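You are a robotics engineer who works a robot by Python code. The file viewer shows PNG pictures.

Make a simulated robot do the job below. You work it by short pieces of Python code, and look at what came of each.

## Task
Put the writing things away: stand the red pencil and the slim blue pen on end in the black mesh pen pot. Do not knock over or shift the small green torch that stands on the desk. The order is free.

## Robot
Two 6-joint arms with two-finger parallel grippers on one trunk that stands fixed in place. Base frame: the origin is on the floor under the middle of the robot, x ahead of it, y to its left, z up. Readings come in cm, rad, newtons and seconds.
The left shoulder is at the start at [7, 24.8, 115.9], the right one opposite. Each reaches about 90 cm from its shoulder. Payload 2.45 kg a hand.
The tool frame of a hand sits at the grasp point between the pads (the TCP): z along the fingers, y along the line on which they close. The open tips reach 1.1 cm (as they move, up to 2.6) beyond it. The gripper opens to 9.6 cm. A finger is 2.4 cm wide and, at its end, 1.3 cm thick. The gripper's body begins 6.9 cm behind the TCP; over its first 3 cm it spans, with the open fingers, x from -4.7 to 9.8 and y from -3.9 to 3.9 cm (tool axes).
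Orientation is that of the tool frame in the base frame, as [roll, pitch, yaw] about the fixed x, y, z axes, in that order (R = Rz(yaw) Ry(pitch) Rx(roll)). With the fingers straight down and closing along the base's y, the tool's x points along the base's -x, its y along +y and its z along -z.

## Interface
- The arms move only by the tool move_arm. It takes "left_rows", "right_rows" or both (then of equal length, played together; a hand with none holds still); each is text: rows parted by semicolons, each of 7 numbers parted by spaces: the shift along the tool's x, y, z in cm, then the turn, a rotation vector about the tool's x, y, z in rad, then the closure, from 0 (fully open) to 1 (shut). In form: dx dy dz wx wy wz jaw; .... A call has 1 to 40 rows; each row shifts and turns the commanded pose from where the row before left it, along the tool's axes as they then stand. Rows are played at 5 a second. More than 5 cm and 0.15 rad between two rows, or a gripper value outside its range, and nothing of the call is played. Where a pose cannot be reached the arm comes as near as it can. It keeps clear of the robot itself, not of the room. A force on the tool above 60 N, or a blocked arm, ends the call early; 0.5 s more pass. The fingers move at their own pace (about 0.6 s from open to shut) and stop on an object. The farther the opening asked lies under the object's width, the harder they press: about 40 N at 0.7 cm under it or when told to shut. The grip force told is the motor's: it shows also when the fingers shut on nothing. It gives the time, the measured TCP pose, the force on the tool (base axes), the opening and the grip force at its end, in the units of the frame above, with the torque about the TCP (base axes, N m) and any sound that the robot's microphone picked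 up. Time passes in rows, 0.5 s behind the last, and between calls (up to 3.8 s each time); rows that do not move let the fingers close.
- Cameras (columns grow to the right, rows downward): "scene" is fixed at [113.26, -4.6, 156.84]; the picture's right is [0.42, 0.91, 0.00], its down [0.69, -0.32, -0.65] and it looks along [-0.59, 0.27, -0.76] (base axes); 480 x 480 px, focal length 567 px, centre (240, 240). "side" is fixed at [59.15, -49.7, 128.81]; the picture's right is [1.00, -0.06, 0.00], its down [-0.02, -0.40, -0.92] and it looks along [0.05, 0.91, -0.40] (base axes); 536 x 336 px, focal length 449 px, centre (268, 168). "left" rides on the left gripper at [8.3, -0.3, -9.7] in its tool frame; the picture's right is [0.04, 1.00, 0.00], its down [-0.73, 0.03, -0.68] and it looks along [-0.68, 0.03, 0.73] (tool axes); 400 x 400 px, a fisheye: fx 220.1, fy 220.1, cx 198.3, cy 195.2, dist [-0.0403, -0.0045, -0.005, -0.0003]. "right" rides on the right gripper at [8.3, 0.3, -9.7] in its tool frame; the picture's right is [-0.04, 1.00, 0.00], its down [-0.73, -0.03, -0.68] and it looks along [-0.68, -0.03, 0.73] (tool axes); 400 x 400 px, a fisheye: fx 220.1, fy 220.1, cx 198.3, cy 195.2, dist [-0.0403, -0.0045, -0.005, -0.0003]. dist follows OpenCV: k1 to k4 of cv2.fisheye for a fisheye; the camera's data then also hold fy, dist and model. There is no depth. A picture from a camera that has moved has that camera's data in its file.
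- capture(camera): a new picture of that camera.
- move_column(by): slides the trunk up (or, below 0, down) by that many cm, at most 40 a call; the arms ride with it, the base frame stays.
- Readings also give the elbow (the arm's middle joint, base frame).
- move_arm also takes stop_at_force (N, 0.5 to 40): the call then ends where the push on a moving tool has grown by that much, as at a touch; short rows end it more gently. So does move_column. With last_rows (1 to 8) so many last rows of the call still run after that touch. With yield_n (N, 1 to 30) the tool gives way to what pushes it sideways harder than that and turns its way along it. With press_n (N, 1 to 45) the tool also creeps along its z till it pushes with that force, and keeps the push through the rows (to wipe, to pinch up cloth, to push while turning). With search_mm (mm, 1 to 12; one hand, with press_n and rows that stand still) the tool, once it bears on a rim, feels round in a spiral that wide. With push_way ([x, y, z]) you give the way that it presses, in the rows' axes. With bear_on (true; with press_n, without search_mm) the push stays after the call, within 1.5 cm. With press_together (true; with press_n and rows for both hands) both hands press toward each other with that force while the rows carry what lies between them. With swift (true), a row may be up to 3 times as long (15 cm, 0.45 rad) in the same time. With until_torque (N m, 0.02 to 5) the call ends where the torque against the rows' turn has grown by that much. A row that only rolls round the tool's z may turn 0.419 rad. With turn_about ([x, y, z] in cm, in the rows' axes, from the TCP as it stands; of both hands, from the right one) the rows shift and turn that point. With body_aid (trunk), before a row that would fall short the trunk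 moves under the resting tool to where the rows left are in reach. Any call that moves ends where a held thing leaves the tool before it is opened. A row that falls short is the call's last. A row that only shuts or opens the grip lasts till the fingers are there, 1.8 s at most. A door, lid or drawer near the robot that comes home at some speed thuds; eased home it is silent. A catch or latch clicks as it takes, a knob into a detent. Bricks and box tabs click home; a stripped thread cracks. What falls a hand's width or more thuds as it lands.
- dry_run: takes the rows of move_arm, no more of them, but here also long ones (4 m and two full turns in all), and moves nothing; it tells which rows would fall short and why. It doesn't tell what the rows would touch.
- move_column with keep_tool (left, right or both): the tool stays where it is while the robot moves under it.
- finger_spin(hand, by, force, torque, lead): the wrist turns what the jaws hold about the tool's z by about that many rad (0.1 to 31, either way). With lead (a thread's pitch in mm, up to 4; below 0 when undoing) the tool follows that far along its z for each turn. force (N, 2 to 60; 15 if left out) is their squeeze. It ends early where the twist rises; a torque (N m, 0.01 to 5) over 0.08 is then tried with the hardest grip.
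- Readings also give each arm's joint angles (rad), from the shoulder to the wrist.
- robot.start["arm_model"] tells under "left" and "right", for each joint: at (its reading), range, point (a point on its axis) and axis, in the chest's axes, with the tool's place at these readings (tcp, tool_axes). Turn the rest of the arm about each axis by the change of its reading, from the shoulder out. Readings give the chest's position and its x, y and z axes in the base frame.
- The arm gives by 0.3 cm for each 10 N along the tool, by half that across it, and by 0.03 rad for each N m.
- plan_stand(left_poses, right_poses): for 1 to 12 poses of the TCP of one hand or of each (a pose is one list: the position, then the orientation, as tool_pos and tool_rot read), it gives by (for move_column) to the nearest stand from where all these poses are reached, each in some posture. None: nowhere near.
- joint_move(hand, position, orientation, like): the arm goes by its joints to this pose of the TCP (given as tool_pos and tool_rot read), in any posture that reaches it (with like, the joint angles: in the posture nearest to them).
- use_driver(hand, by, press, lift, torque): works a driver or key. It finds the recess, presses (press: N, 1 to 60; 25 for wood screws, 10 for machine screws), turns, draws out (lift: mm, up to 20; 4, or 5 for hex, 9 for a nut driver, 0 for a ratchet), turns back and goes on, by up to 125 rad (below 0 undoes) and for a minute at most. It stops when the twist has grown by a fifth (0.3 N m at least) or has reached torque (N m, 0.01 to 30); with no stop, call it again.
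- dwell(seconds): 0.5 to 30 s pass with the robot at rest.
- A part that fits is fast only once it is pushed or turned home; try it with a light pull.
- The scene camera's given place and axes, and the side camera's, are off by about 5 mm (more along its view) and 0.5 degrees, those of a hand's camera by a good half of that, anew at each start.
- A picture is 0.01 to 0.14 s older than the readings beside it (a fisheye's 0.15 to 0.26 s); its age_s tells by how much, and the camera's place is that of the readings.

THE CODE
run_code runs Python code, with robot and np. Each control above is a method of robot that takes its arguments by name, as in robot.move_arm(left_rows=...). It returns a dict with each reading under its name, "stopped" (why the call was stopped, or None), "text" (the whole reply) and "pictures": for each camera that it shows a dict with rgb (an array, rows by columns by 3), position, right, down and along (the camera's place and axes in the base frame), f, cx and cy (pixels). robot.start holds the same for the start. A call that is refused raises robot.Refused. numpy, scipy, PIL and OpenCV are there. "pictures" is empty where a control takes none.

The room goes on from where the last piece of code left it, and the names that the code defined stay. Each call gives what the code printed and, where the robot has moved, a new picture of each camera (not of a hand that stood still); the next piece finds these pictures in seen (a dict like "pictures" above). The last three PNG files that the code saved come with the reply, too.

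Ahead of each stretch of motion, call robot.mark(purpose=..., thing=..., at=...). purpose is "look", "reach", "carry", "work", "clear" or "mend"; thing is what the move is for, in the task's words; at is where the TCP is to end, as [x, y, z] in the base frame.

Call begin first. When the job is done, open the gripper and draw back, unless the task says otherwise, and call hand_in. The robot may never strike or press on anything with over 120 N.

Request:
begin()

```text
The code runs in /workdir/runs/start0.
time: 0.0
left_tool_pos: [44.09, 47.25, 103.76]
left_tool_rot: [3.141, 0.001, -3.141]
left_contact_force: [0.8, 0.8, 0.6]
left_wrist_torque: [-0.03, 0.0, 0.02]
left_gripper_width: 9.6
left_gripper_force: 0.1
left_joint angles: [2.875, 0.88, 0.0, 1.96, -1.012, -1.07, 0.342]
left_elbow: [16.32, 53.53, 138.1]
right_tool_pos: [64.69, -0.89, 124.89]
right_tool_rot: [-3.141, -0.003, 3.141]
right_contact_force: [1.0, -0.8, -0.8]
right_wrist_torque: [0.0, 0.01, -0.03]
right_gripper_width: 9.61
right_gripper_force: 0.1
right_joint angles: [2.065, -0.349, 0.0, 0.023, 0.18, -2.005, 0.387]
right_elbow: [39.78, -11.78, 130.05]
trunk travel left (down, up): [-64.3, 19.7]
chest position: [0.46, 0.23, 115.96]
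chest axes: [[1.0, 0.0004, -0.0037], [-0.0004, 1.0, -0.0022], [0.0037, 0.0022, 1.0]]
at 0 s; pictures: scene, right, left, side
```

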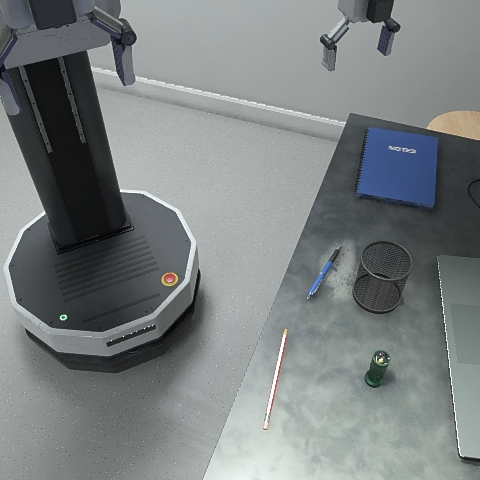

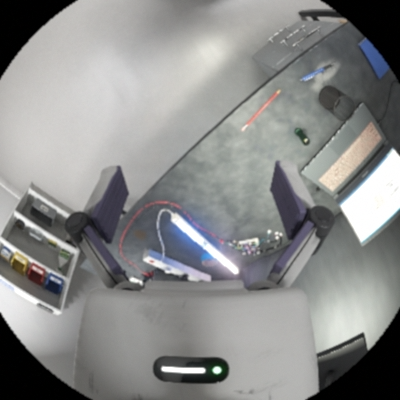

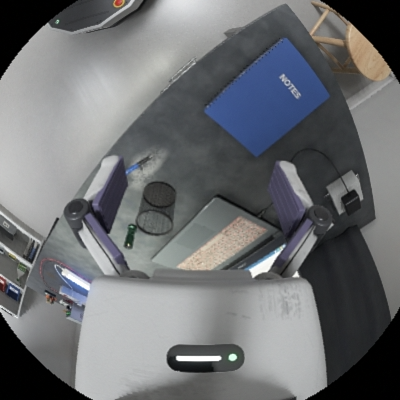

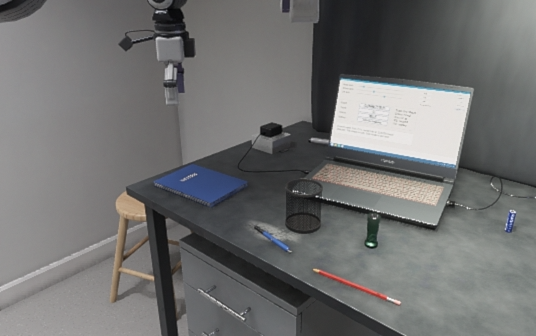

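```python
import numpy as np, cv2
from PIL import Image
S=robot.start
print(S.keys())
for k,v in S['pictures'].items():
    print(k,{a:(b if a!='rgb' else b.shape) for a,b in v.items()})
print(S['arm_model'])
def crop(p,box,sc,name):
    im=Image.fromarray(p['rgb']).crop(box)
    im=im.resize((im.width*sc,im.height*sc),Image.BICUBIC); im.save(name)
P=S['pictures']
crop(P['scene'],(240,220,440,440),5,'a.png')
crop(P['side'],(230,160,420,320),5,'b.png')
```

```text
dict_keys(['stopped', 'text', 'time', 'left_tool_pos', 'left_tool_rot', 'left_contact_force', 'left_wrist_torque', 'left_gripper_width', 'left_gripper_force', 'left_joint angles', 'left_elbow', 'right_tool_pos', 'right_tool_rot', 'right_contact_force', 'right_wrist_torque', 'right_gripper_width', 'right_gripper_force', 'right_joint angles', 'right_elbow', 'trunk travel left (down, up)', 'chest position', 'chest axes', 'pictures', 'arm_model'])
scene {'position': array([113.26,  -4.6 , 156.84]), 'right': array([0.4213, 0.9069, 0.    ]), 'down': array([ 0.6912, -0.3211, -0.6474]), 'along': array([-0.5871,  0.2727, -0.7622]), 'f': 567.0, 'cx': 240.0, 'cy': 240.0, 'age_s': 0.041, 'rgb': (480, 480, 3)}
right {'position': array([ 56.48,  -0.68, 134.61]), 'right': array([ 3.940e-02,  9.992e-01, -1.000e-04]), 'down': array([ 0.7353, -0.029 ,  0.6773]), 'along': array([ 0.6767, -0.0267, -0.7358]), 'f': 220.1, 'cx': 198.3, 'cy': 195.2, 'fy': 220.1, 'dist': array([-0.0403, -0.0045, -0.005 , -0.0003]), 'model': 'fisheye', 'age_s': 0.213, 'rgb': (400, 400, 3)}
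left {'position': array([ 35.8 ,  46.77, 113.58]), 'right': array([-0.0404,  0.9992, -0.001 ]), 'down': array([0.7335, 0.0303, 0.6789]), 'along': array([ 0.6784,  0.0267, -0.7342]), 'f': 220.1, 'cx': 198.3, 'cy': 195.2, 'fy': 220.1, 'dist': array([-0.0403, -0.0045, -0.005 , -0.0003]), 'model': 'fisheye', 'age_s': 0.205, 'rgb': (400, 400, 3)}
side {'position': array([ 59.15, -49.7 , 128.81]), 'right': array([ 0.9984, -0.0558,  0.    ]), 'down': array([-0.0224, -0.4012, -0.9157]), 'along': array([ 0.0511,  0.9143, -0.4018]), 'f': 449.3, 'cx': 268.0, 'cy': 168.0, 'age_s': 0.034, 'rgb': (336, 536, 3)}
{'left': {'at': [2.87368, 0.88034, 0.0, 1.96035, -1.01212, -1.07006, 0.34121], 'range': [[-1.15192, 2.96706], [-0.40143, 2.56563], [0.0, 0.0], [0.03491, 2.51327], [-2.86234, 2.86234], [-2.00713, 2.00713], [-3.00197, 3.00197]], 'point': [[6.57, 17.34, 0.09], [6.57, 24.57, 0.1], [8.44, 33.25, 7.05], [15.8, 53.5, 22.46], [25.68, 52.8, 19.18], [43.24, 46.62, 9.12], [43.28, 46.64, 3.62]], 'axis': [[0.0, -1.0, -0.0022], [-0.9653, -0.0006, 0.261], [0.0, 0.0, 0.0], [-0.2013, 0.6384, -0.7429], [-0.8299, 0.2917, 0.4755], [-0.3345, -0.9424, -0.0057], [-0.0068, -0.0036, 1.0]], 'slides': [False, False, False, False, False, False, False], 'tcp': [43.38, 46.7, -11.54], 'tool_axes': [[-1.0, -0.0001, -0.0068], [-0.0001, 1.0, 0.0036], [0.0068, 0.0036, -1.0]]}, 'right': {'at': [2.06403, -0.34976, 0.0, 0.02356, 0.18012, -2.00608, 0.38764], 'range': [[-1.15192, 2.96706], [-0.40143, 2.56563], [0.0, 0.0], [0.03491, 2.51327], [-2.86234, 2.86234], [-2.00713, 2.00713], [-3.00197, 3.00197]], 'point': [[6.57, -17.84, 0.01], [6.57, -25.08, 0.0], [15.88, -21.22, 5.05], [39.08, -12.23, 14.13], [45.99, -8.8, 21.15], [63.7, -1.57, 30.2], [63.73, -1.56, 24.7]], 'axis': [[0.0, -1.0, -0.0022], [0.4768, 0.0019, -0.879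], [0.0, 0.0, 0.0], [-0.3013, 0.9398, -0.1614], [0.8368, 0.3417, 0.4279], [0.3783, -0.9257, -0.0006], [0.0061, 0.0032, -1.0]], 'slides': [False, False, False, False, False, False, False], 'tcp': [63.83, -1.51, 9.54], 'tool_axes': [[-1.0, -0.0003, -0.0061], [-0.0003, 1.0, 0.0032], [0.0061, 0.0032, -1.0]]}}
at 0 s; pictures: a.png, b.png
```

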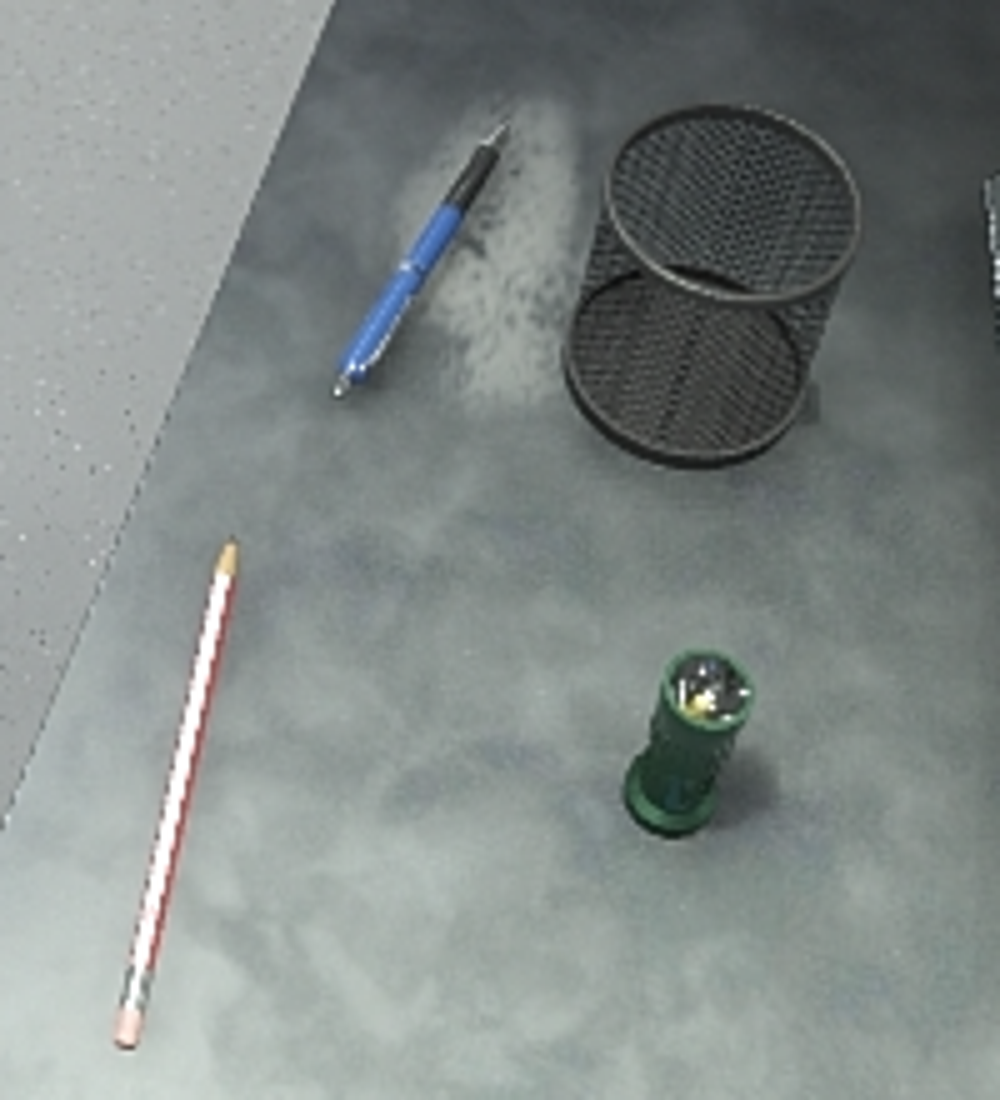

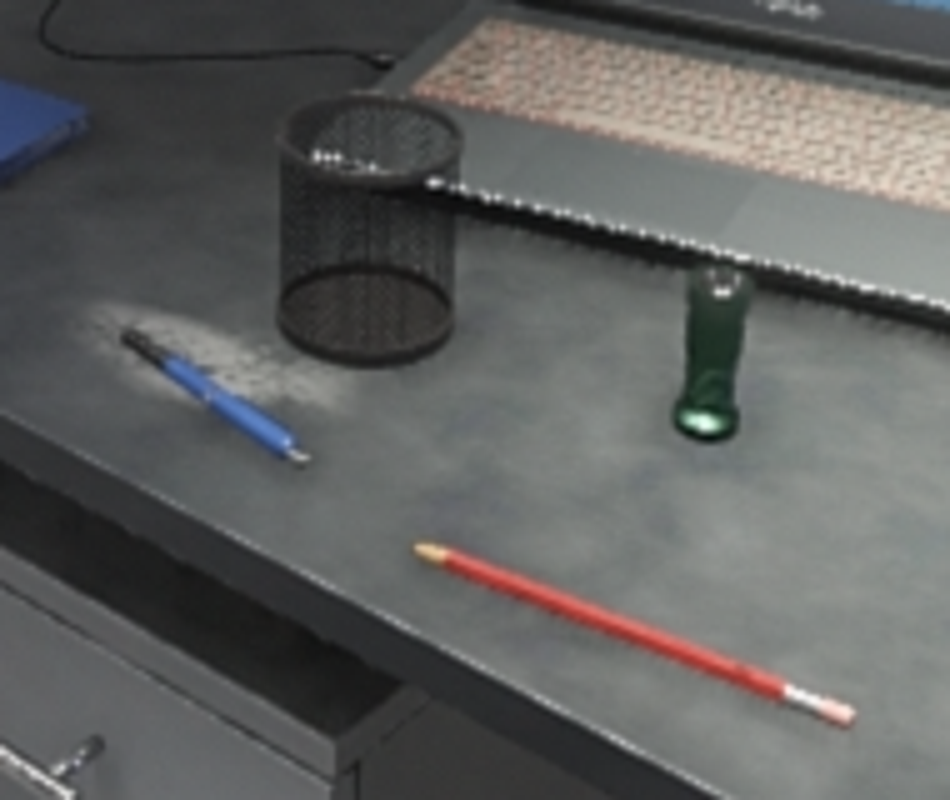

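```python
from scipy.spatial.transform import Rotation as Rot
np.set_printoptions(precision=3,suppress=True,linewidth=150)
def ray(p,uv):
    if p.get('model')=='fisheye':
        K=np.array([[p['f'],0,p['cx']],[0,p['fy'],p['cy']],[0,0,1.]])
        x,y=cv2.fisheye.undistortPoints(np.array([[uv]],float),K,np.array(p['dist']))[0,0]
    else:
        x,y=(uv[0]-p['cx'])/p['f'],(uv[1]-p['cy'])/p['f']
    d=x*p['right']+y*p['down']+p['along']; return np.array(p['position']),d/np.linalg.norm(d)
def proj(p,X):
    d=np.array(X,float)-p['position']; c=np.array([d@p['right'],d@p['down'],d@p['along']])
    if p.get('model')=='fisheye':
        r=np.hypot(c[0],c[1]); th=np.arctan2(r,c[2]); k=p['dist']
        td=th*(1+k[0]*th**2+k[1]*th**4+k[2]*th**6+k[3]*th**8)
        return np.array([p['cx']+p['f']*td*c[0]/r,p['cy']+p['fy']*td*c[1]/r])
    return np.array([p['cx']+p['f']*c[0]/c[2],p['cy']+p['f']*c[1]/c[2]])
def tri(*rs):
    A=np.zeros((3,3));b=np.zeros(3)
    for o,d in rs:
        M=np.eye(3)-np.outer(d,d);A+=M;b+=M@o
    X=np.linalg.solve(A,b)
    return X,[round(float(np.linalg.norm(np.cross(X-o,d))),2) for o,d in rs]
def onz(r,z):
    o,d=r; return o+d*(z-o[2])/d[2]
sc=lambda X,Y: ray(P['scene'],(240+X/5,220+Y/5))
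sd=lambda X,Y: ray(P['side'],(230+X/5,160+Y/5))
pts={'pencil tip':((234,538),(412,546)),'pencil end':((125,1046),(853,717)),'pen button':((338,393),(308,461)),'pen grip/blue':((452,208),(168,362)),'pen grip front':((489,148),(127,334)),'pen ring':((410,267),(212,395)),
'pot top':((733,204),(370,138)),'pot bot':((688,362),(366,312)),'torch top':((709,690),(720,280)),'torch bot':((671,795),(706,420))}
for k,(a,b) in pts.items(): print(k,*tri(sc(*a),sd(*b)))
crop(P['left'],(100,130,220,270),7,'a.png')
crop(P['right'],(230,40,380,170),7,'b.png')
crop(P['side'],(0,0,536,336),2,'c.png')
```

```text
pencil tip [71.6   23.226 75.154] [0.58, 0.58]
pencil end [85.586 12.121 75.392] [0.56, 0.56]
pen button [68.078 29.163 75.278] [0.61, 0.61]
pen grip/blue [62.668 36.976 75.36 ] [0.5, 0.5]
pen grip front [60.865 39.638 75.333] [0.56, 0.56]
pen ring [64.426 34.17  75.398] [0.55, 0.55]
pot top [72.008 40.668 84.448] [0.45, 0.45]
pot bot [72.065 40.869 75.373] [0.54, 0.54]
torch top [85.518 31.083 82.151] [0.45, 0.45]
torch bot [85.538 31.208 75.23 ] [0.53, 0.53]
at 0 s; pictures: a.png, b.png, c.png
```

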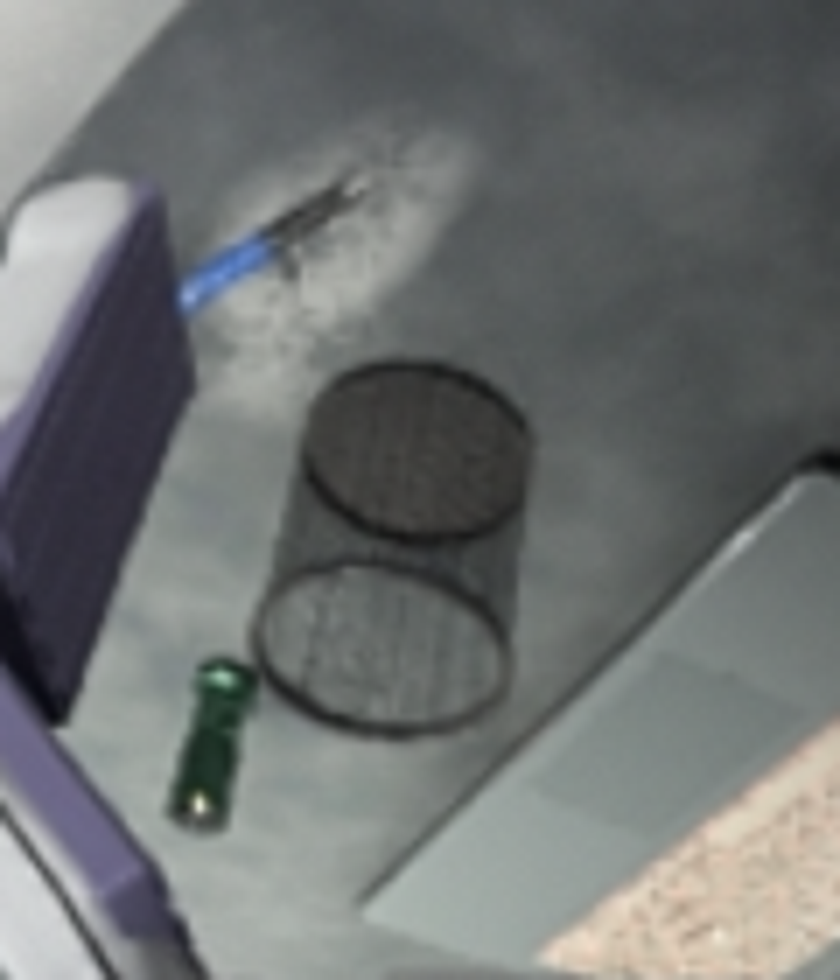

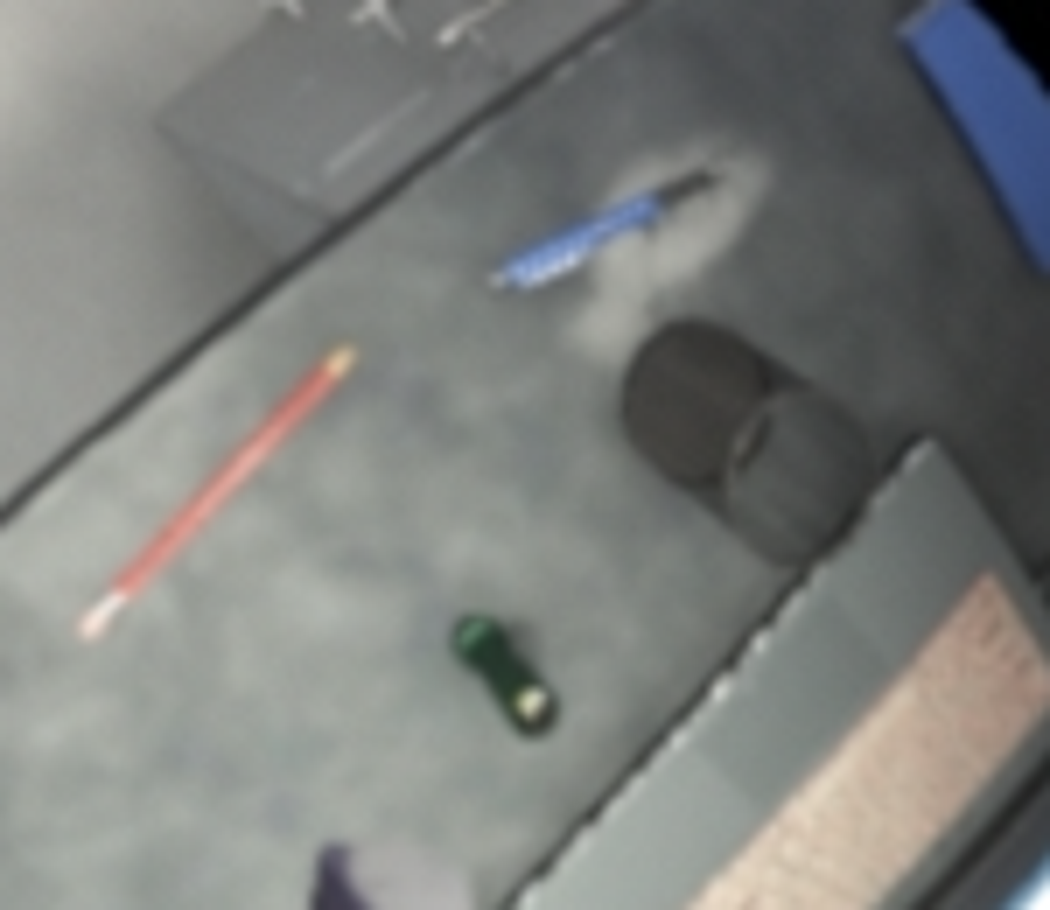

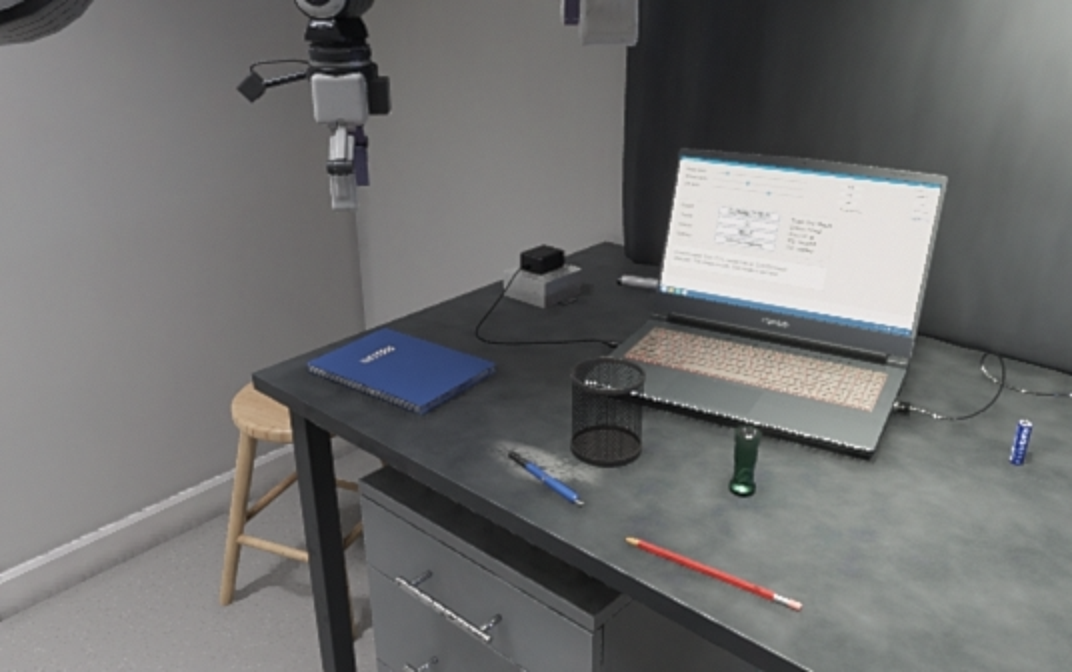

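```python
from scipy.optimize import least_squares
obs=[]
for k,(a,b) in pts.items():
    obs.append((k,'scene',P['scene'],(240+a[0]/5,220+a[1]/5))); obs.append((k,'side',P['side'],(230+b[0]/5,160+b[1]/5)))
Lp={'pen grip/blue':(268,246),'pen grip front':(350,193),'pot top':(383,650),'pot bot':(417,450),'torch top':(200,803),'torch bot':(225,680)}
Rp={'pencil tip':(354,347),'pencil end':(85,636),'pen button':(491,283),'pen grip/blue':(656,203),'pen grip front':(716,178),'pot top':(797,477),'pot bot':(697,402),'torch top':(531,708),'torch bot':(476,641)}
for k,a in Lp.items(): obs.append((k,'left',P['left'],(100+a[0]/7-.5,130+a[1]/7-.5)))
for k,a in Rp.items(): obs.append((k,'right',P['right'],(230+a[0]/7-.5,40+a[1]/7-.5)))
cams=['scene','side','left','right']
def adj(p,e):
    B=np.array([p['right'],p['down'],p['along']]).T
    q=dict(p); q['position']=p['position']+B@e[:3]; B2=B@Rot.from_rotvec(e[3:]).as_matrix()
    q['right'],q['down'],q['along']=B2.T; return q
def BA(obs):
    names=sorted({o[0] for o in obs})
    X0=[tri(*[ray(o[2],o[3]) for o in obs if o[0]==n])[0] for n in names]
    def res(x):
        E=x[:24].reshape(4,6); X=x[24:].reshape(-1,3); r=[]
        for n,c,p,uv in obs: r+=list((proj(adj(p,E[cams.index(c)]),X[names.index(n)])-uv)/0.6)
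        for i in range(4):
            s=1 if i<2 else .55
            r+=list(E[i,:3]/(np.array([.35,.35,.6])*s))+list(E[i,3:]/(.006*s))
        return np.array(r)
    o=least_squares(res,np.r_[np.zeros(24),np.ravel(X0)])
    C=np.linalg.inv(o.jac.T@o.jac); sg=np.sqrt(np.diag(C))[24:].reshape(-1,3)
    X=dict(zip(names,o.x[24:].reshape(-1,3)))
    for n,s in zip(names,sg): print(n,X[n],s)
    print(o.cost, o.x[:24].reshape(4,6))
    return X,dict(zip(cams,o.x[:24].reshape(4,6)))
X,E=BA(obs)
s_=adj(P['scene'],E['scene'])
for a in [(606,195),(861,215),(722,105),(748,303)]:
    q=onz(ray(s_,(240+a[0]/5,220+a[1]/5)),X['pot top'][2]); print(q,np.linalg.norm(q-X['pot top']))
print('pen tip',onz(ray(s_,(240+511/5,220+118/5)),X['pen ring'][2]))
d_=adj(P['side'],E['side'])
for n,a in {'lap FR':(872,452),'lap BR':(908,368),'lap BL':(655,318),'desk corner':(253,376),'desk edge':(780,650),'book':(420,410),'book2':(495,368)}.items(): print(n,onz(ray(d_,(a[0]/2,a[1]/2)),76 if n[0]!='d' else 75))
```

```text
pen button [67.786 27.528 75.326] [0.25  0.233 0.365]
pen grip front [60.752 37.746 75.511] [0.242 0.219 0.359]
pen grip/blue [62.595 34.991 75.626] [0.242 0.217 0.351]
pen ring [64.215 32.384 75.478] [0.261 0.258 0.381]
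pencil end [85.116 10.909 75.344] [0.271 0.216 0.339]
pencil tip [71.301 21.685 75.242] [0.249 0.22  0.353]
pot bot [71.651 39.075 75.232] [0.26  0.23  0.354]
pot top [71.641 39.013 84.133] [0.252 0.22  0.306]
torch bot [84.998 29.692 75.074] [0.279 0.225 0.345]
torch top [84.931 29.788 81.62 ] [0.269 0.217 0.312]
15.896187689494976 [[-0.373  0.265  0.578 -0.007 -0.012  0.003]
 [-0.057  0.159  0.511 -0.004 -0.003  0.006]
 [ 0.157  0.114 -0.228 -0.003  0.002 -0.   ]
 [-0.075  0.035 -0.019 -0.001 -0.001 -0.   ]]
[69.598 35.531 84.133] 4.037304815360644
[73.732 42.45  84.133] 4.023371604153789
[68.007 41.023 84.133] 4.1524043867581115
[75.108 37.222 84.133] 3.902445497544614
pen tip [59.847 39.162 75.478]
lap FR [100.713  34.387  76.   ]
lap BR [113.817  54.768  76.   ]
lap BL [83.515 74.085 76.   ]
desk corner [26.878 60.489 75.   ]
desk edge [81.821  6.308 75.   ]
book [50.001 47.577 76.   ]
book2 [59.267 58.604 76.   ]
at 0 s; pictures: none, as the robot has not moved
```

```python
from scipy.spatial.transform import Slerp, RotationSpline
from scipy.interpolate import CubicSpline, PchipInterpolator
Z=np.array([0,0,1.])
unit=lambda v:np.array(v,float)/np.linalg.norm(v)
def pose(r): return np.array(r['left_tool_pos'],float),Rot.from_euler('xyz',r['left_tool_rot']).as_matrix()
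def frame(x,z): return np.array([x,np.cross(z,x),z]).T
def rows_from(p,R,seq):
    out=[]
    for q,Q,j in seq:
        d=R.T@(q-p); w=Rot.from_matrix(R.T@Q).as_rotvec()
        out.append(' '.join('%.4f'%v for v in [*d,*w,j])); p,R=q,Q
    return '; '.join(out)
def slerp(R0,R1,s): return R0@Rot.from_rotvec(s*Rot.from_matrix(R0.T@R1).as_rotvec()).as_matrix()
def ease(n,k=3):
    v=np.array([min(1,(i+1)/(k+1),(n-i)/(k+1)) for i in range(n)]); return np.cumsum(v)/v.sum()
def bez(Ps,s):
    Ps=[np.array(p,float) for p in Ps]
    while len(Ps)>1: Ps=[(1-s)*a+s*b for a,b in zip(Ps,Ps[1:])]
    return Ps[0]
M=S['arm_model']['left']
def fk(q,r=S):
    T=np.eye(4); ptsj=[]
    for i in range(7):
        pt=np.array(M['point'][i]); ptsj.append((T@np.r_[pt,1])[:3])
        if i==2: continue
        Rr=Rot.from_rotvec(unit(M['axis'][i])*(q[i]-M['at'][i])).as_matrix()
        A=np.eye(4);A[:3,:3]=Rr;A[:3,3]=pt-Rr@pt; T=T@A
    C=np.array(r['chest axes']).T; c=np.array(r['chest position'])
    return c+C@(T@np.r_[M['tcp'],1])[:3], C@T[:3,:3]@np.array(M['tool_axes']).T,[c+C@p for p in ptsj]
idx=[0,1,3,4,5,6]; lo=np.array(M['range'])[idx,0]; hi=np.array(M['range'])[idx,1]
def ik(p,R,q0,r=S):
    def full(x): q=np.zeros(7);q[idx]=x;return q
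    def f(x):
        a,B,_=fk(full(x),r); return np.r_[a-p,20*Rot.from_matrix(B.T@R).as_rotvec()]
    o=least_squares(f,np.clip(np.array(q0)[idx],lo+1e-4,hi-1e-4),bounds=(lo,hi)); return full(o.x),np.linalg.norm(o.fun)
def show(seq,q,every=3,r=S):
    for i,(p,R,j) in enumerate(seq):
        q,e=ik(p,R,q,r)
        if i%every==0 or i==len(seq)-1:
            J=fk(q,r)[2]; print(i,p.round(1),q[idx].round(2),round(e,2),'elb',J[3].round(0),'wr',J[5].round(0))
    return q
DESK=74.95
pen_tip=np.array([59.85,39.16,75.45]); pen_but=np.array([67.79,27.53,75.45])
a=unit(pen_tip-pen_but); t=np.radians(15)
Rg=frame(np.cos(t)*a+np.sin(t)*Z,-np.cos(t)*Z+np.sin(t)*a)
g=pen_tip-11.4*a; g[2]=DESK+0.1+1.2*np.sin(t)
pg=g-2.6*Rg[:,2]
p0,R0=pose(S)
pre=pg+7*Z
seq1=[(bez([p0,pre+np.array([-3,2.5,10]),pre],s),slerp(R0,Rg,s),0.66*s) for s in ease(14)]
q=show(seq1,S['left_joint angles'])
q=show([(pg,Rg,1)],q)
def upright(R,adir,yaw,lean):
    ax=np.cross(adir,-Z)
    return Rot.from_rotvec(Z*yaw).as_matrix()@Rot.from_rotvec(ax*(np.pi/2-lean)).as_matrix()@R
for yaw in (0,20,40):
    print('yaw',yaw)
    Rp_=upright(Rg,a,np.radians(yaw),np.radians(12))
    top=np.array([71.65,39,99.]); 
    seq2=[(bez([pg,pg+20*Z,top],s),slerp(Rg,Rp_,s),1) for s in ease(14)]+[(top-12*Z,Rp_,1)]
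    q2=show(seq2,q,4)
    print(robot.dry_run(left_rows=rows_from(p0,R0,seq1+[(pg,Rg,1)]+seq2))['text'])
pc_tip=np.array([71.3,21.69,75.3]); pc_end=np.array([85.12,10.91,75.3])
b=unit(pc_end-pc_tip)
for tt in (12,16):
    t2=np.radians(tt)
    Rg2=frame(-(np.cos(t2)*b+np.sin(t2)*Z),-np.cos(t2)*Z+np.sin(t2)*b)
    pg2=pc_end-14.3*b-2.6*Rg2[:,2]
    print('pencil',tt); q3=show([(pg2+7*Z,Rg2,1),(pg2,Rg2,1)],q)
    for yaw in (-60,-80):
        Rp2=upright(Rg2,b,np.radians(yaw),np.radians(12)); top=np.array([71.65,39,103.])
        show([(bez([pg2,pg2+20*Z,top],s),slerp(Rg2,Rp2,s),1) for s in ease(14)]+[(top-13*Z,Rp2,1)],q3,4)
crop(P['side'],(110,0,220,120),8,'a.png')
crop(P['scene'],(305,0,415,90),8,'b.png')
```

```text
0 [ 45.   46.5 103.4] [ 2.81  0.82  1.93 -0.96 -1.01  0.29] 0.0 elb [ 18.  52. 139.] wr [ 45.  46. 124.]
3 [52.1 40.9 99.7] [ 2.49  0.46  1.76 -0.58 -0.81 -0.07] 0.0 elb [ 30.  41. 141.] wr [ 53.  40. 120.]
6 [59.5 35.  94.6] [ 2.22  0.19  1.47 -0.29 -0.85 -0.42] 0.0 elb [ 38.  32. 136.] wr [ 62.  33. 115.]
9 [64.4 31.  89.4] [ 2.    0.06  1.18 -0.23 -0.95 -0.65] 0.0 elb [ 42.  27. 129.] wr [ 67.  28. 110.]
12 [66.5 29.3 85.3] [ 1.85  0.    1.   -0.25 -1.02 -0.8 ] 0.0 elb [ 44.  25. 123.] wr [ 70.  25. 105.]
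13 [66.7 29.2 84.9] [ 1.84 -0.    0.98 -0.25 -1.02 -0.82] 0.0 elb [ 44.  25. 123.] wr [ 70.  25. 105.]
0 [66.7 29.2 77.9] [ 1.67 -0.    0.85 -0.26 -0.99 -0.81] 0.0 elb [ 45.  25. 117.] wr [70. 25. 98.]
yaw 0
0 [66.7 29.2 78.8] [ 1.71  0.01  0.9  -0.24 -0.95 -0.83] 0.0 elb [ 45.  25. 118.] wr [69. 25. 99.]
4 [67.2 30.2 88.7] [ 2.03  0.17  1.27  0.13 -0.68 -1.22] 0.0 elb [ 42.  31. 130.] wr [ 65.  33. 109.]
8 [69.  33.8 96.4] [ 2.14  0.41  1.32  0.67 -0.74 -1.84] 0.0 elb [ 38.  40. 132.] wr [ 62.  44. 113.]
12 [71.4 38.6 98.9] [ 2.01  0.56  1.11  1.03 -1.05 -2.14] 0.0 elb [ 37.  45. 127.] wr [ 61.  54. 109.]
14 [71.6 39.  87. ] [ 1.68  0.52  0.89  1.24 -1.15 -2.28] 0.0 elb [ 40.  43. 116.] wr [61. 54. 96.]
every row is in reach
yaw 20
0 [66.7 29.2 78.8] [ 1.71  0.01  0.91 -0.24 -0.95 -0.82] 0.0 elb [ 45.  25. 118.] wr [69. 25. 99.]
4 [67.2 30.2 88.7] [ 2.05  0.15  1.33  0.08 -0.58 -1.08] 0.0 elb [ 41.  31. 130.] wr [ 64.  32. 109.]
8 [69.  33.8 96.4] [ 2.22  0.4   1.5   0.84 -0.44 -1.85] 0.0 elb [ 36.  40. 134.] wr [ 59.  42. 113.]
12 [71.4 38.6 98.9] [ 2.16  0.58  1.44  1.39 -0.67 -2.37] 0.0 elb [ 35.  45. 131.] wr [ 57.  49. 109.]
14 [71.6 39.  87. ] [ 1.84  0.53  1.28  1.63 -0.84 -2.57] 0.0 elb [ 39.  44. 122.] wr [57. 50. 96.]
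every row is in reach
yaw 40
0 [66.7 29.2 78.8] [ 1.71  0.01  0.91 -0.24 -0.94 -0.81] 0.0 elb [ 45.  25. 118.] wr [69. 25. 99.]
4 [67.2 30.2 88.7] [ 2.07  0.13  1.39 -0.01 -0.49 -0.89] 0.0 elb [ 41.  30. 131.] wr [ 63.  31. 109.]
8 [69.  33.8 96.4] [ 2.26  0.35  1.64  1.33 -0.2  -2.14] 0.0 elb [ 36.  38. 136.] wr [ 57.  38. 112.]
12 [71.4 38.6 98.9] [ 2.23  0.52  1.66  2.19 -0.51 -2.93] 0.0 elb [ 35.  43. 133.] wr [ 54.  44. 109.]
14 [71.6 39.  87. ] [ 1.91  0.47  1.52  2.28 -0.74 -2.95] 0.0 elb [ 40.  42. 124.] wr [54. 44. 96.]
every row is in reach
pencil 12
0 [73.4 20.  84.8] [ 1.83 -0.04  0.95  0.2  -0.72 -0.77] 0.0 elb [ 44.  23. 123.] wr [ 70.  23. 105.]
1 [73.4 20.  77.8] [ 1.66 -0.04  0.82  0.2  -0.68 -0.77] 0.0 elb [ 45.  23. 116.] wr [70. 23. 98.]
0 [73.4 20.  78.7] [ 1.68 -0.04  0.82  0.15 -0.71 -0.75] 0.0 elb [ 45.  23. 117.] wr [70. 22. 99.]
4 [73.2 22.  89.1] [ 1.78 -0.13  0.69 -0.26 -1.12 -0.72] 0.0 elb [ 44.  20. 121.] wr [ 73.  17. 109.]
8 [72.6 28.9 98.2] [ 1.87 -0.16  0.73 -0.71 -1.34 -0.93] 0.0 elb [ 43.  19. 124.] wr [ 73.  15. 113.]
12 [ 71.7  38.1 102.8] [ 1.97 -0.09  1.04 -1.19 -1.26 -0.98] 0.0 elb [ 43.  21. 128.] wr [ 69.  20. 112.]
14 [71.6 39.  90. ] [ 1.7  -0.08  0.9  -1.29 -1.23 -0.86] 0.0 elb [ 45.  22. 118.] wr [69. 20. 98.]
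0 [73.4 20.  78.7] [ 1.68 -0.04  0.82  0.15 -0.7  -0.76] 0.0 elb [ 45.  23. 117.] wr [70. 22. 99.]
4 [73.2 22.  89.1] [ 1.85 -0.14  0.85 -0.31 -0.96 -0.75] 0.0 elb [ 44.  19. 123.] wr [ 71.  16. 109.]
8 [72.6 28.9 98.2] [ 2.02 -0.18  1.08 -0.85 -1.   -0.89] 0.0 elb [ 42.  18. 129.] wr [ 68.  15. 113.]
12 [ 71.7  38.1 102.8] [ 2.13 -0.07  1.41 -1.53 -0.95 -0.79] 0.0 elb [ 41.  22. 133.] wr [ 63.  22. 112.]
14 [71.6 39.  90. ] [ 1.85 -0.05  1.3  -1.71 -0.98 -0.6 ] 0.0 elb [ 44.  23. 123.] wr [63. 22. 98.]
pencil 16
0 [73.3 20.1 84.8] [ 1.86 -0.02  1.04  0.3  -0.61 -0.87] 0.0 elb [ 44.  24. 124.] wr [ 69.  24. 105.]
1 [73.3 20.1 77.8] [ 1.7  -0.02  0.91  0.31 -0.58 -0.89] 0.0 elb [ 45.  24. 118.] wr [69. 24. 98.]
0 [73.3 20.2 78.7] [ 1.71 -0.03  0.91  0.26 -0.6  -0.85] 0.0 elb [ 45.  24. 118.] wr [69. 23. 99.]
4 [73.1 22.1 89. ] [ 1.83 -0.12  0.8  -0.22 -1.01 -0.74] 0.0 elb [ 44.  21. 123.] wr [ 72.  18. 109.]
8 [72.5 28.9 98.2] [ 1.91 -0.14  0.8  -0.66 -1.27 -0.95] 0.0 elb [ 43.  19. 125.] wr [ 72.  16. 114.]
12 [ 71.7  38.2 102.8] [ 2.   -0.08  1.05 -1.14 -1.22 -1.02] 0.0 elb [ 42.  22. 129.] wr [ 69.  20. 113.]
14 [71.6 39.  90. ] [ 1.73 -0.07  0.92 -1.24 -1.18 -0.89] 0.0 elb [ 45.  22. 119.] wr [ 69.  21. 100.]
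0 [73.3 20.2 78.7] [ 1.71 -0.03  0.92  0.26 -0.6  -0.86] 0.0 elb [ 45.  24. 118.] wr [69. 23. 99.]
4 [73.1 22.1 89. ] [ 1.89 -0.12  0.93 -0.26 -0.86 -0.79] 0.0 elb [ 43.  20. 125.] wr [ 70.  18. 109.]
8 [72.5 28.9 98.2] [ 2.04 -0.16  1.11 -0.79 -0.95 -0.93] 0.0 elb [ 41.  19. 130.] wr [ 68.  16. 114.]
12 [ 71.7  38.2 102.8] [ 2.14 -0.06  1.4  -1.46 -0.9  -0.86] 0.0 elb [ 40.  23. 134.] wr [ 64.  22. 113.]
14 [71.6 39.  90. ] [ 1.88 -0.04  1.31 -1.66 -0.91 -0.65] 0.0 elb [ 44.  23. 124.] wr [ 63.  23. 100.]
at 0 s; pictures: scene, side, a.png, b.png
```

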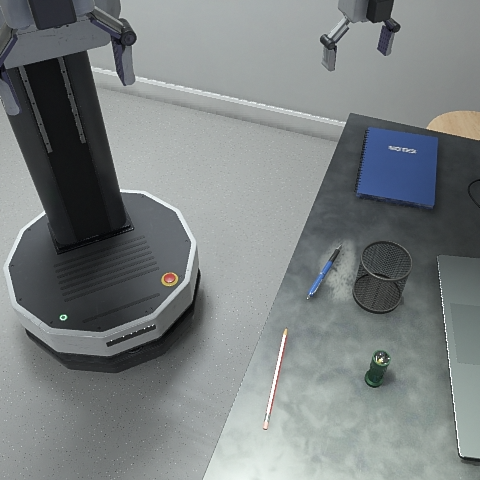

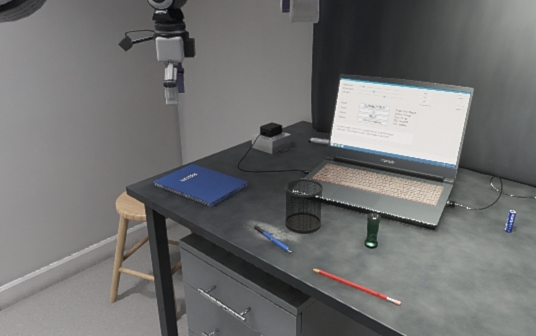

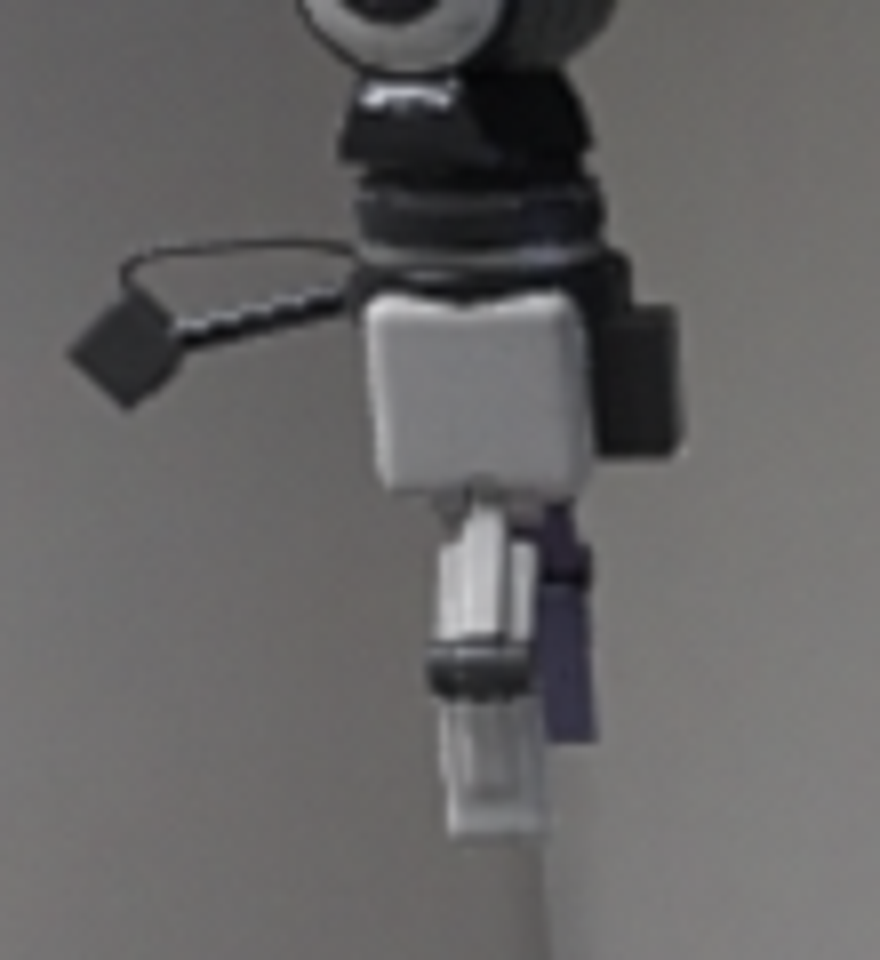

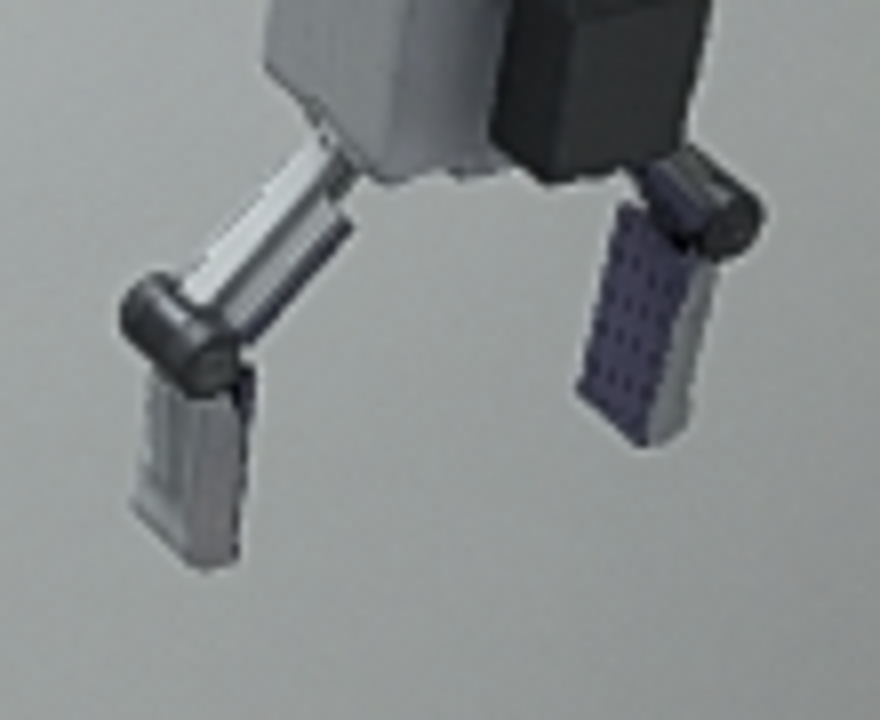

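```python
t=np.radians(12)
Rg=frame(np.cos(t)*a+np.sin(t)*Z,-np.cos(t)*Z+np.sin(t)*a)
g=pen_tip-11.4*a; g[2]=DESK+0.1+1.2*np.sin(t)
pg=g-2.6*Rg[:,2]; pre=pg+4.5*Z
seq1=[(bez([p0,pre+np.array([-3,2.5,11]),pre],s),slerp(R0,Rg,s),0.66*s) for s in ease(15)]
robot.mark(purpose='reach',thing='slim blue pen',at=pg.round(1).tolist())
r=robot.move_arm(left_rows=rows_from(p0,R0,seq1)); print(r['text']); print(pre,Rot.from_matrix(Rg).as_euler('xyz'))
```

```text
time: 4.2
left_tool_pos: [66.69, 29.04, 82.45]
left_tool_rot: [-3.138, -0.209, 2.171]
left_contact_force: [-0.2, 0.9, 0.1]
left_wrist_torque: [-0.03, 0.0, 0.0]
left_gripper_width: 3.39
left_gripper_force: 0.1
left_joint angles: [1.833, 0.012, 0.0, 1.035, -0.22, -0.923, -0.836]
left_elbow: [44.07, 25.17, 122.55]
right_tool_pos: [64.73, -0.89, 124.89]
right_tool_rot: [-3.141, -0.005, 3.141]
right_contact_force: [1.1, -0.2, 0.4]
right_wrist_torque: [0.0, 0.0, -0.02]
right_gripper_width: 9.61
right_gripper_force: 0.1
right_joint angles: [2.07, -0.353, 0.0, 0.033, 0.182, -2.004, 0.389]
right_elbow: [39.38, -11.62, 130.04]
left joints allow a turn about the tool's z of: [2.094, -3.84]
trunk travel left (down, up): [-64.3, 19.7]
chest position: [0.59, 0.16, 115.9]
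chest axes: [[1.0, 0.0, -0.005], [0.0, 1.0, -0.0009], [0.005, 0.0009, 1.0]]
[66.583 29.299 82.343] [ 3.142 -0.209  2.17 ]
at 4 s; pictures: scene, left, side
```

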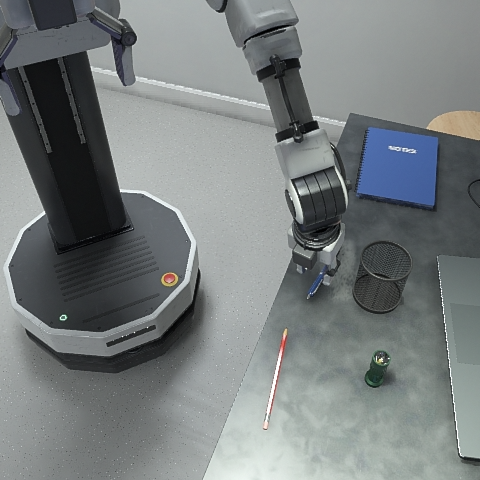

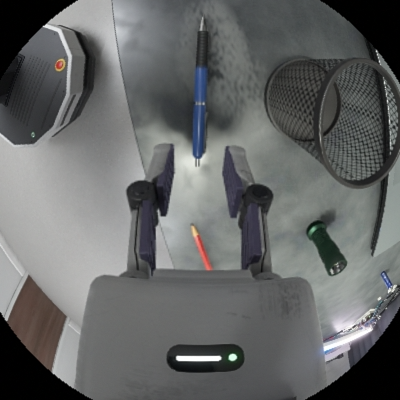

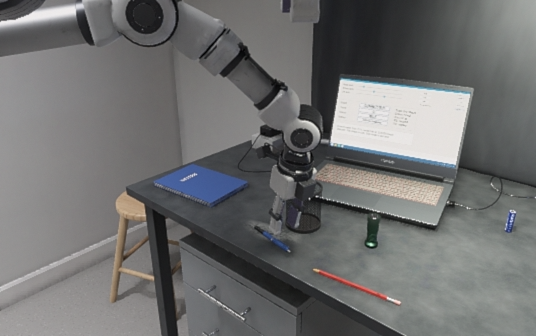

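```python
L1=seen['left']; V1=dict(seen)
crop(L1,(140,0,270,240),5,'a.png')
crop(L1,(255,40,400,290),5,'b.png')
crop(seen['side'],(240,170,340,270),9,'c.png')
for n in X: print(n,proj(adj(L1,E['left']),X[n]))
```

```text
pen button [197.329 166.198]
pen grip front [203.1    29.835]
pen grip/blue [200.988  65.818]
pen ring [197.737 101.03 ]
pencil end [222.074 303.709]
pencil tip [191.221 224.004]
pot bot [306.905  99.803]
pot top [369.224 124.741]
torch bot [315.474 230.268]
torch top [336.817 266.569]
at 4 s; pictures: a.png, b.png, c.png
```

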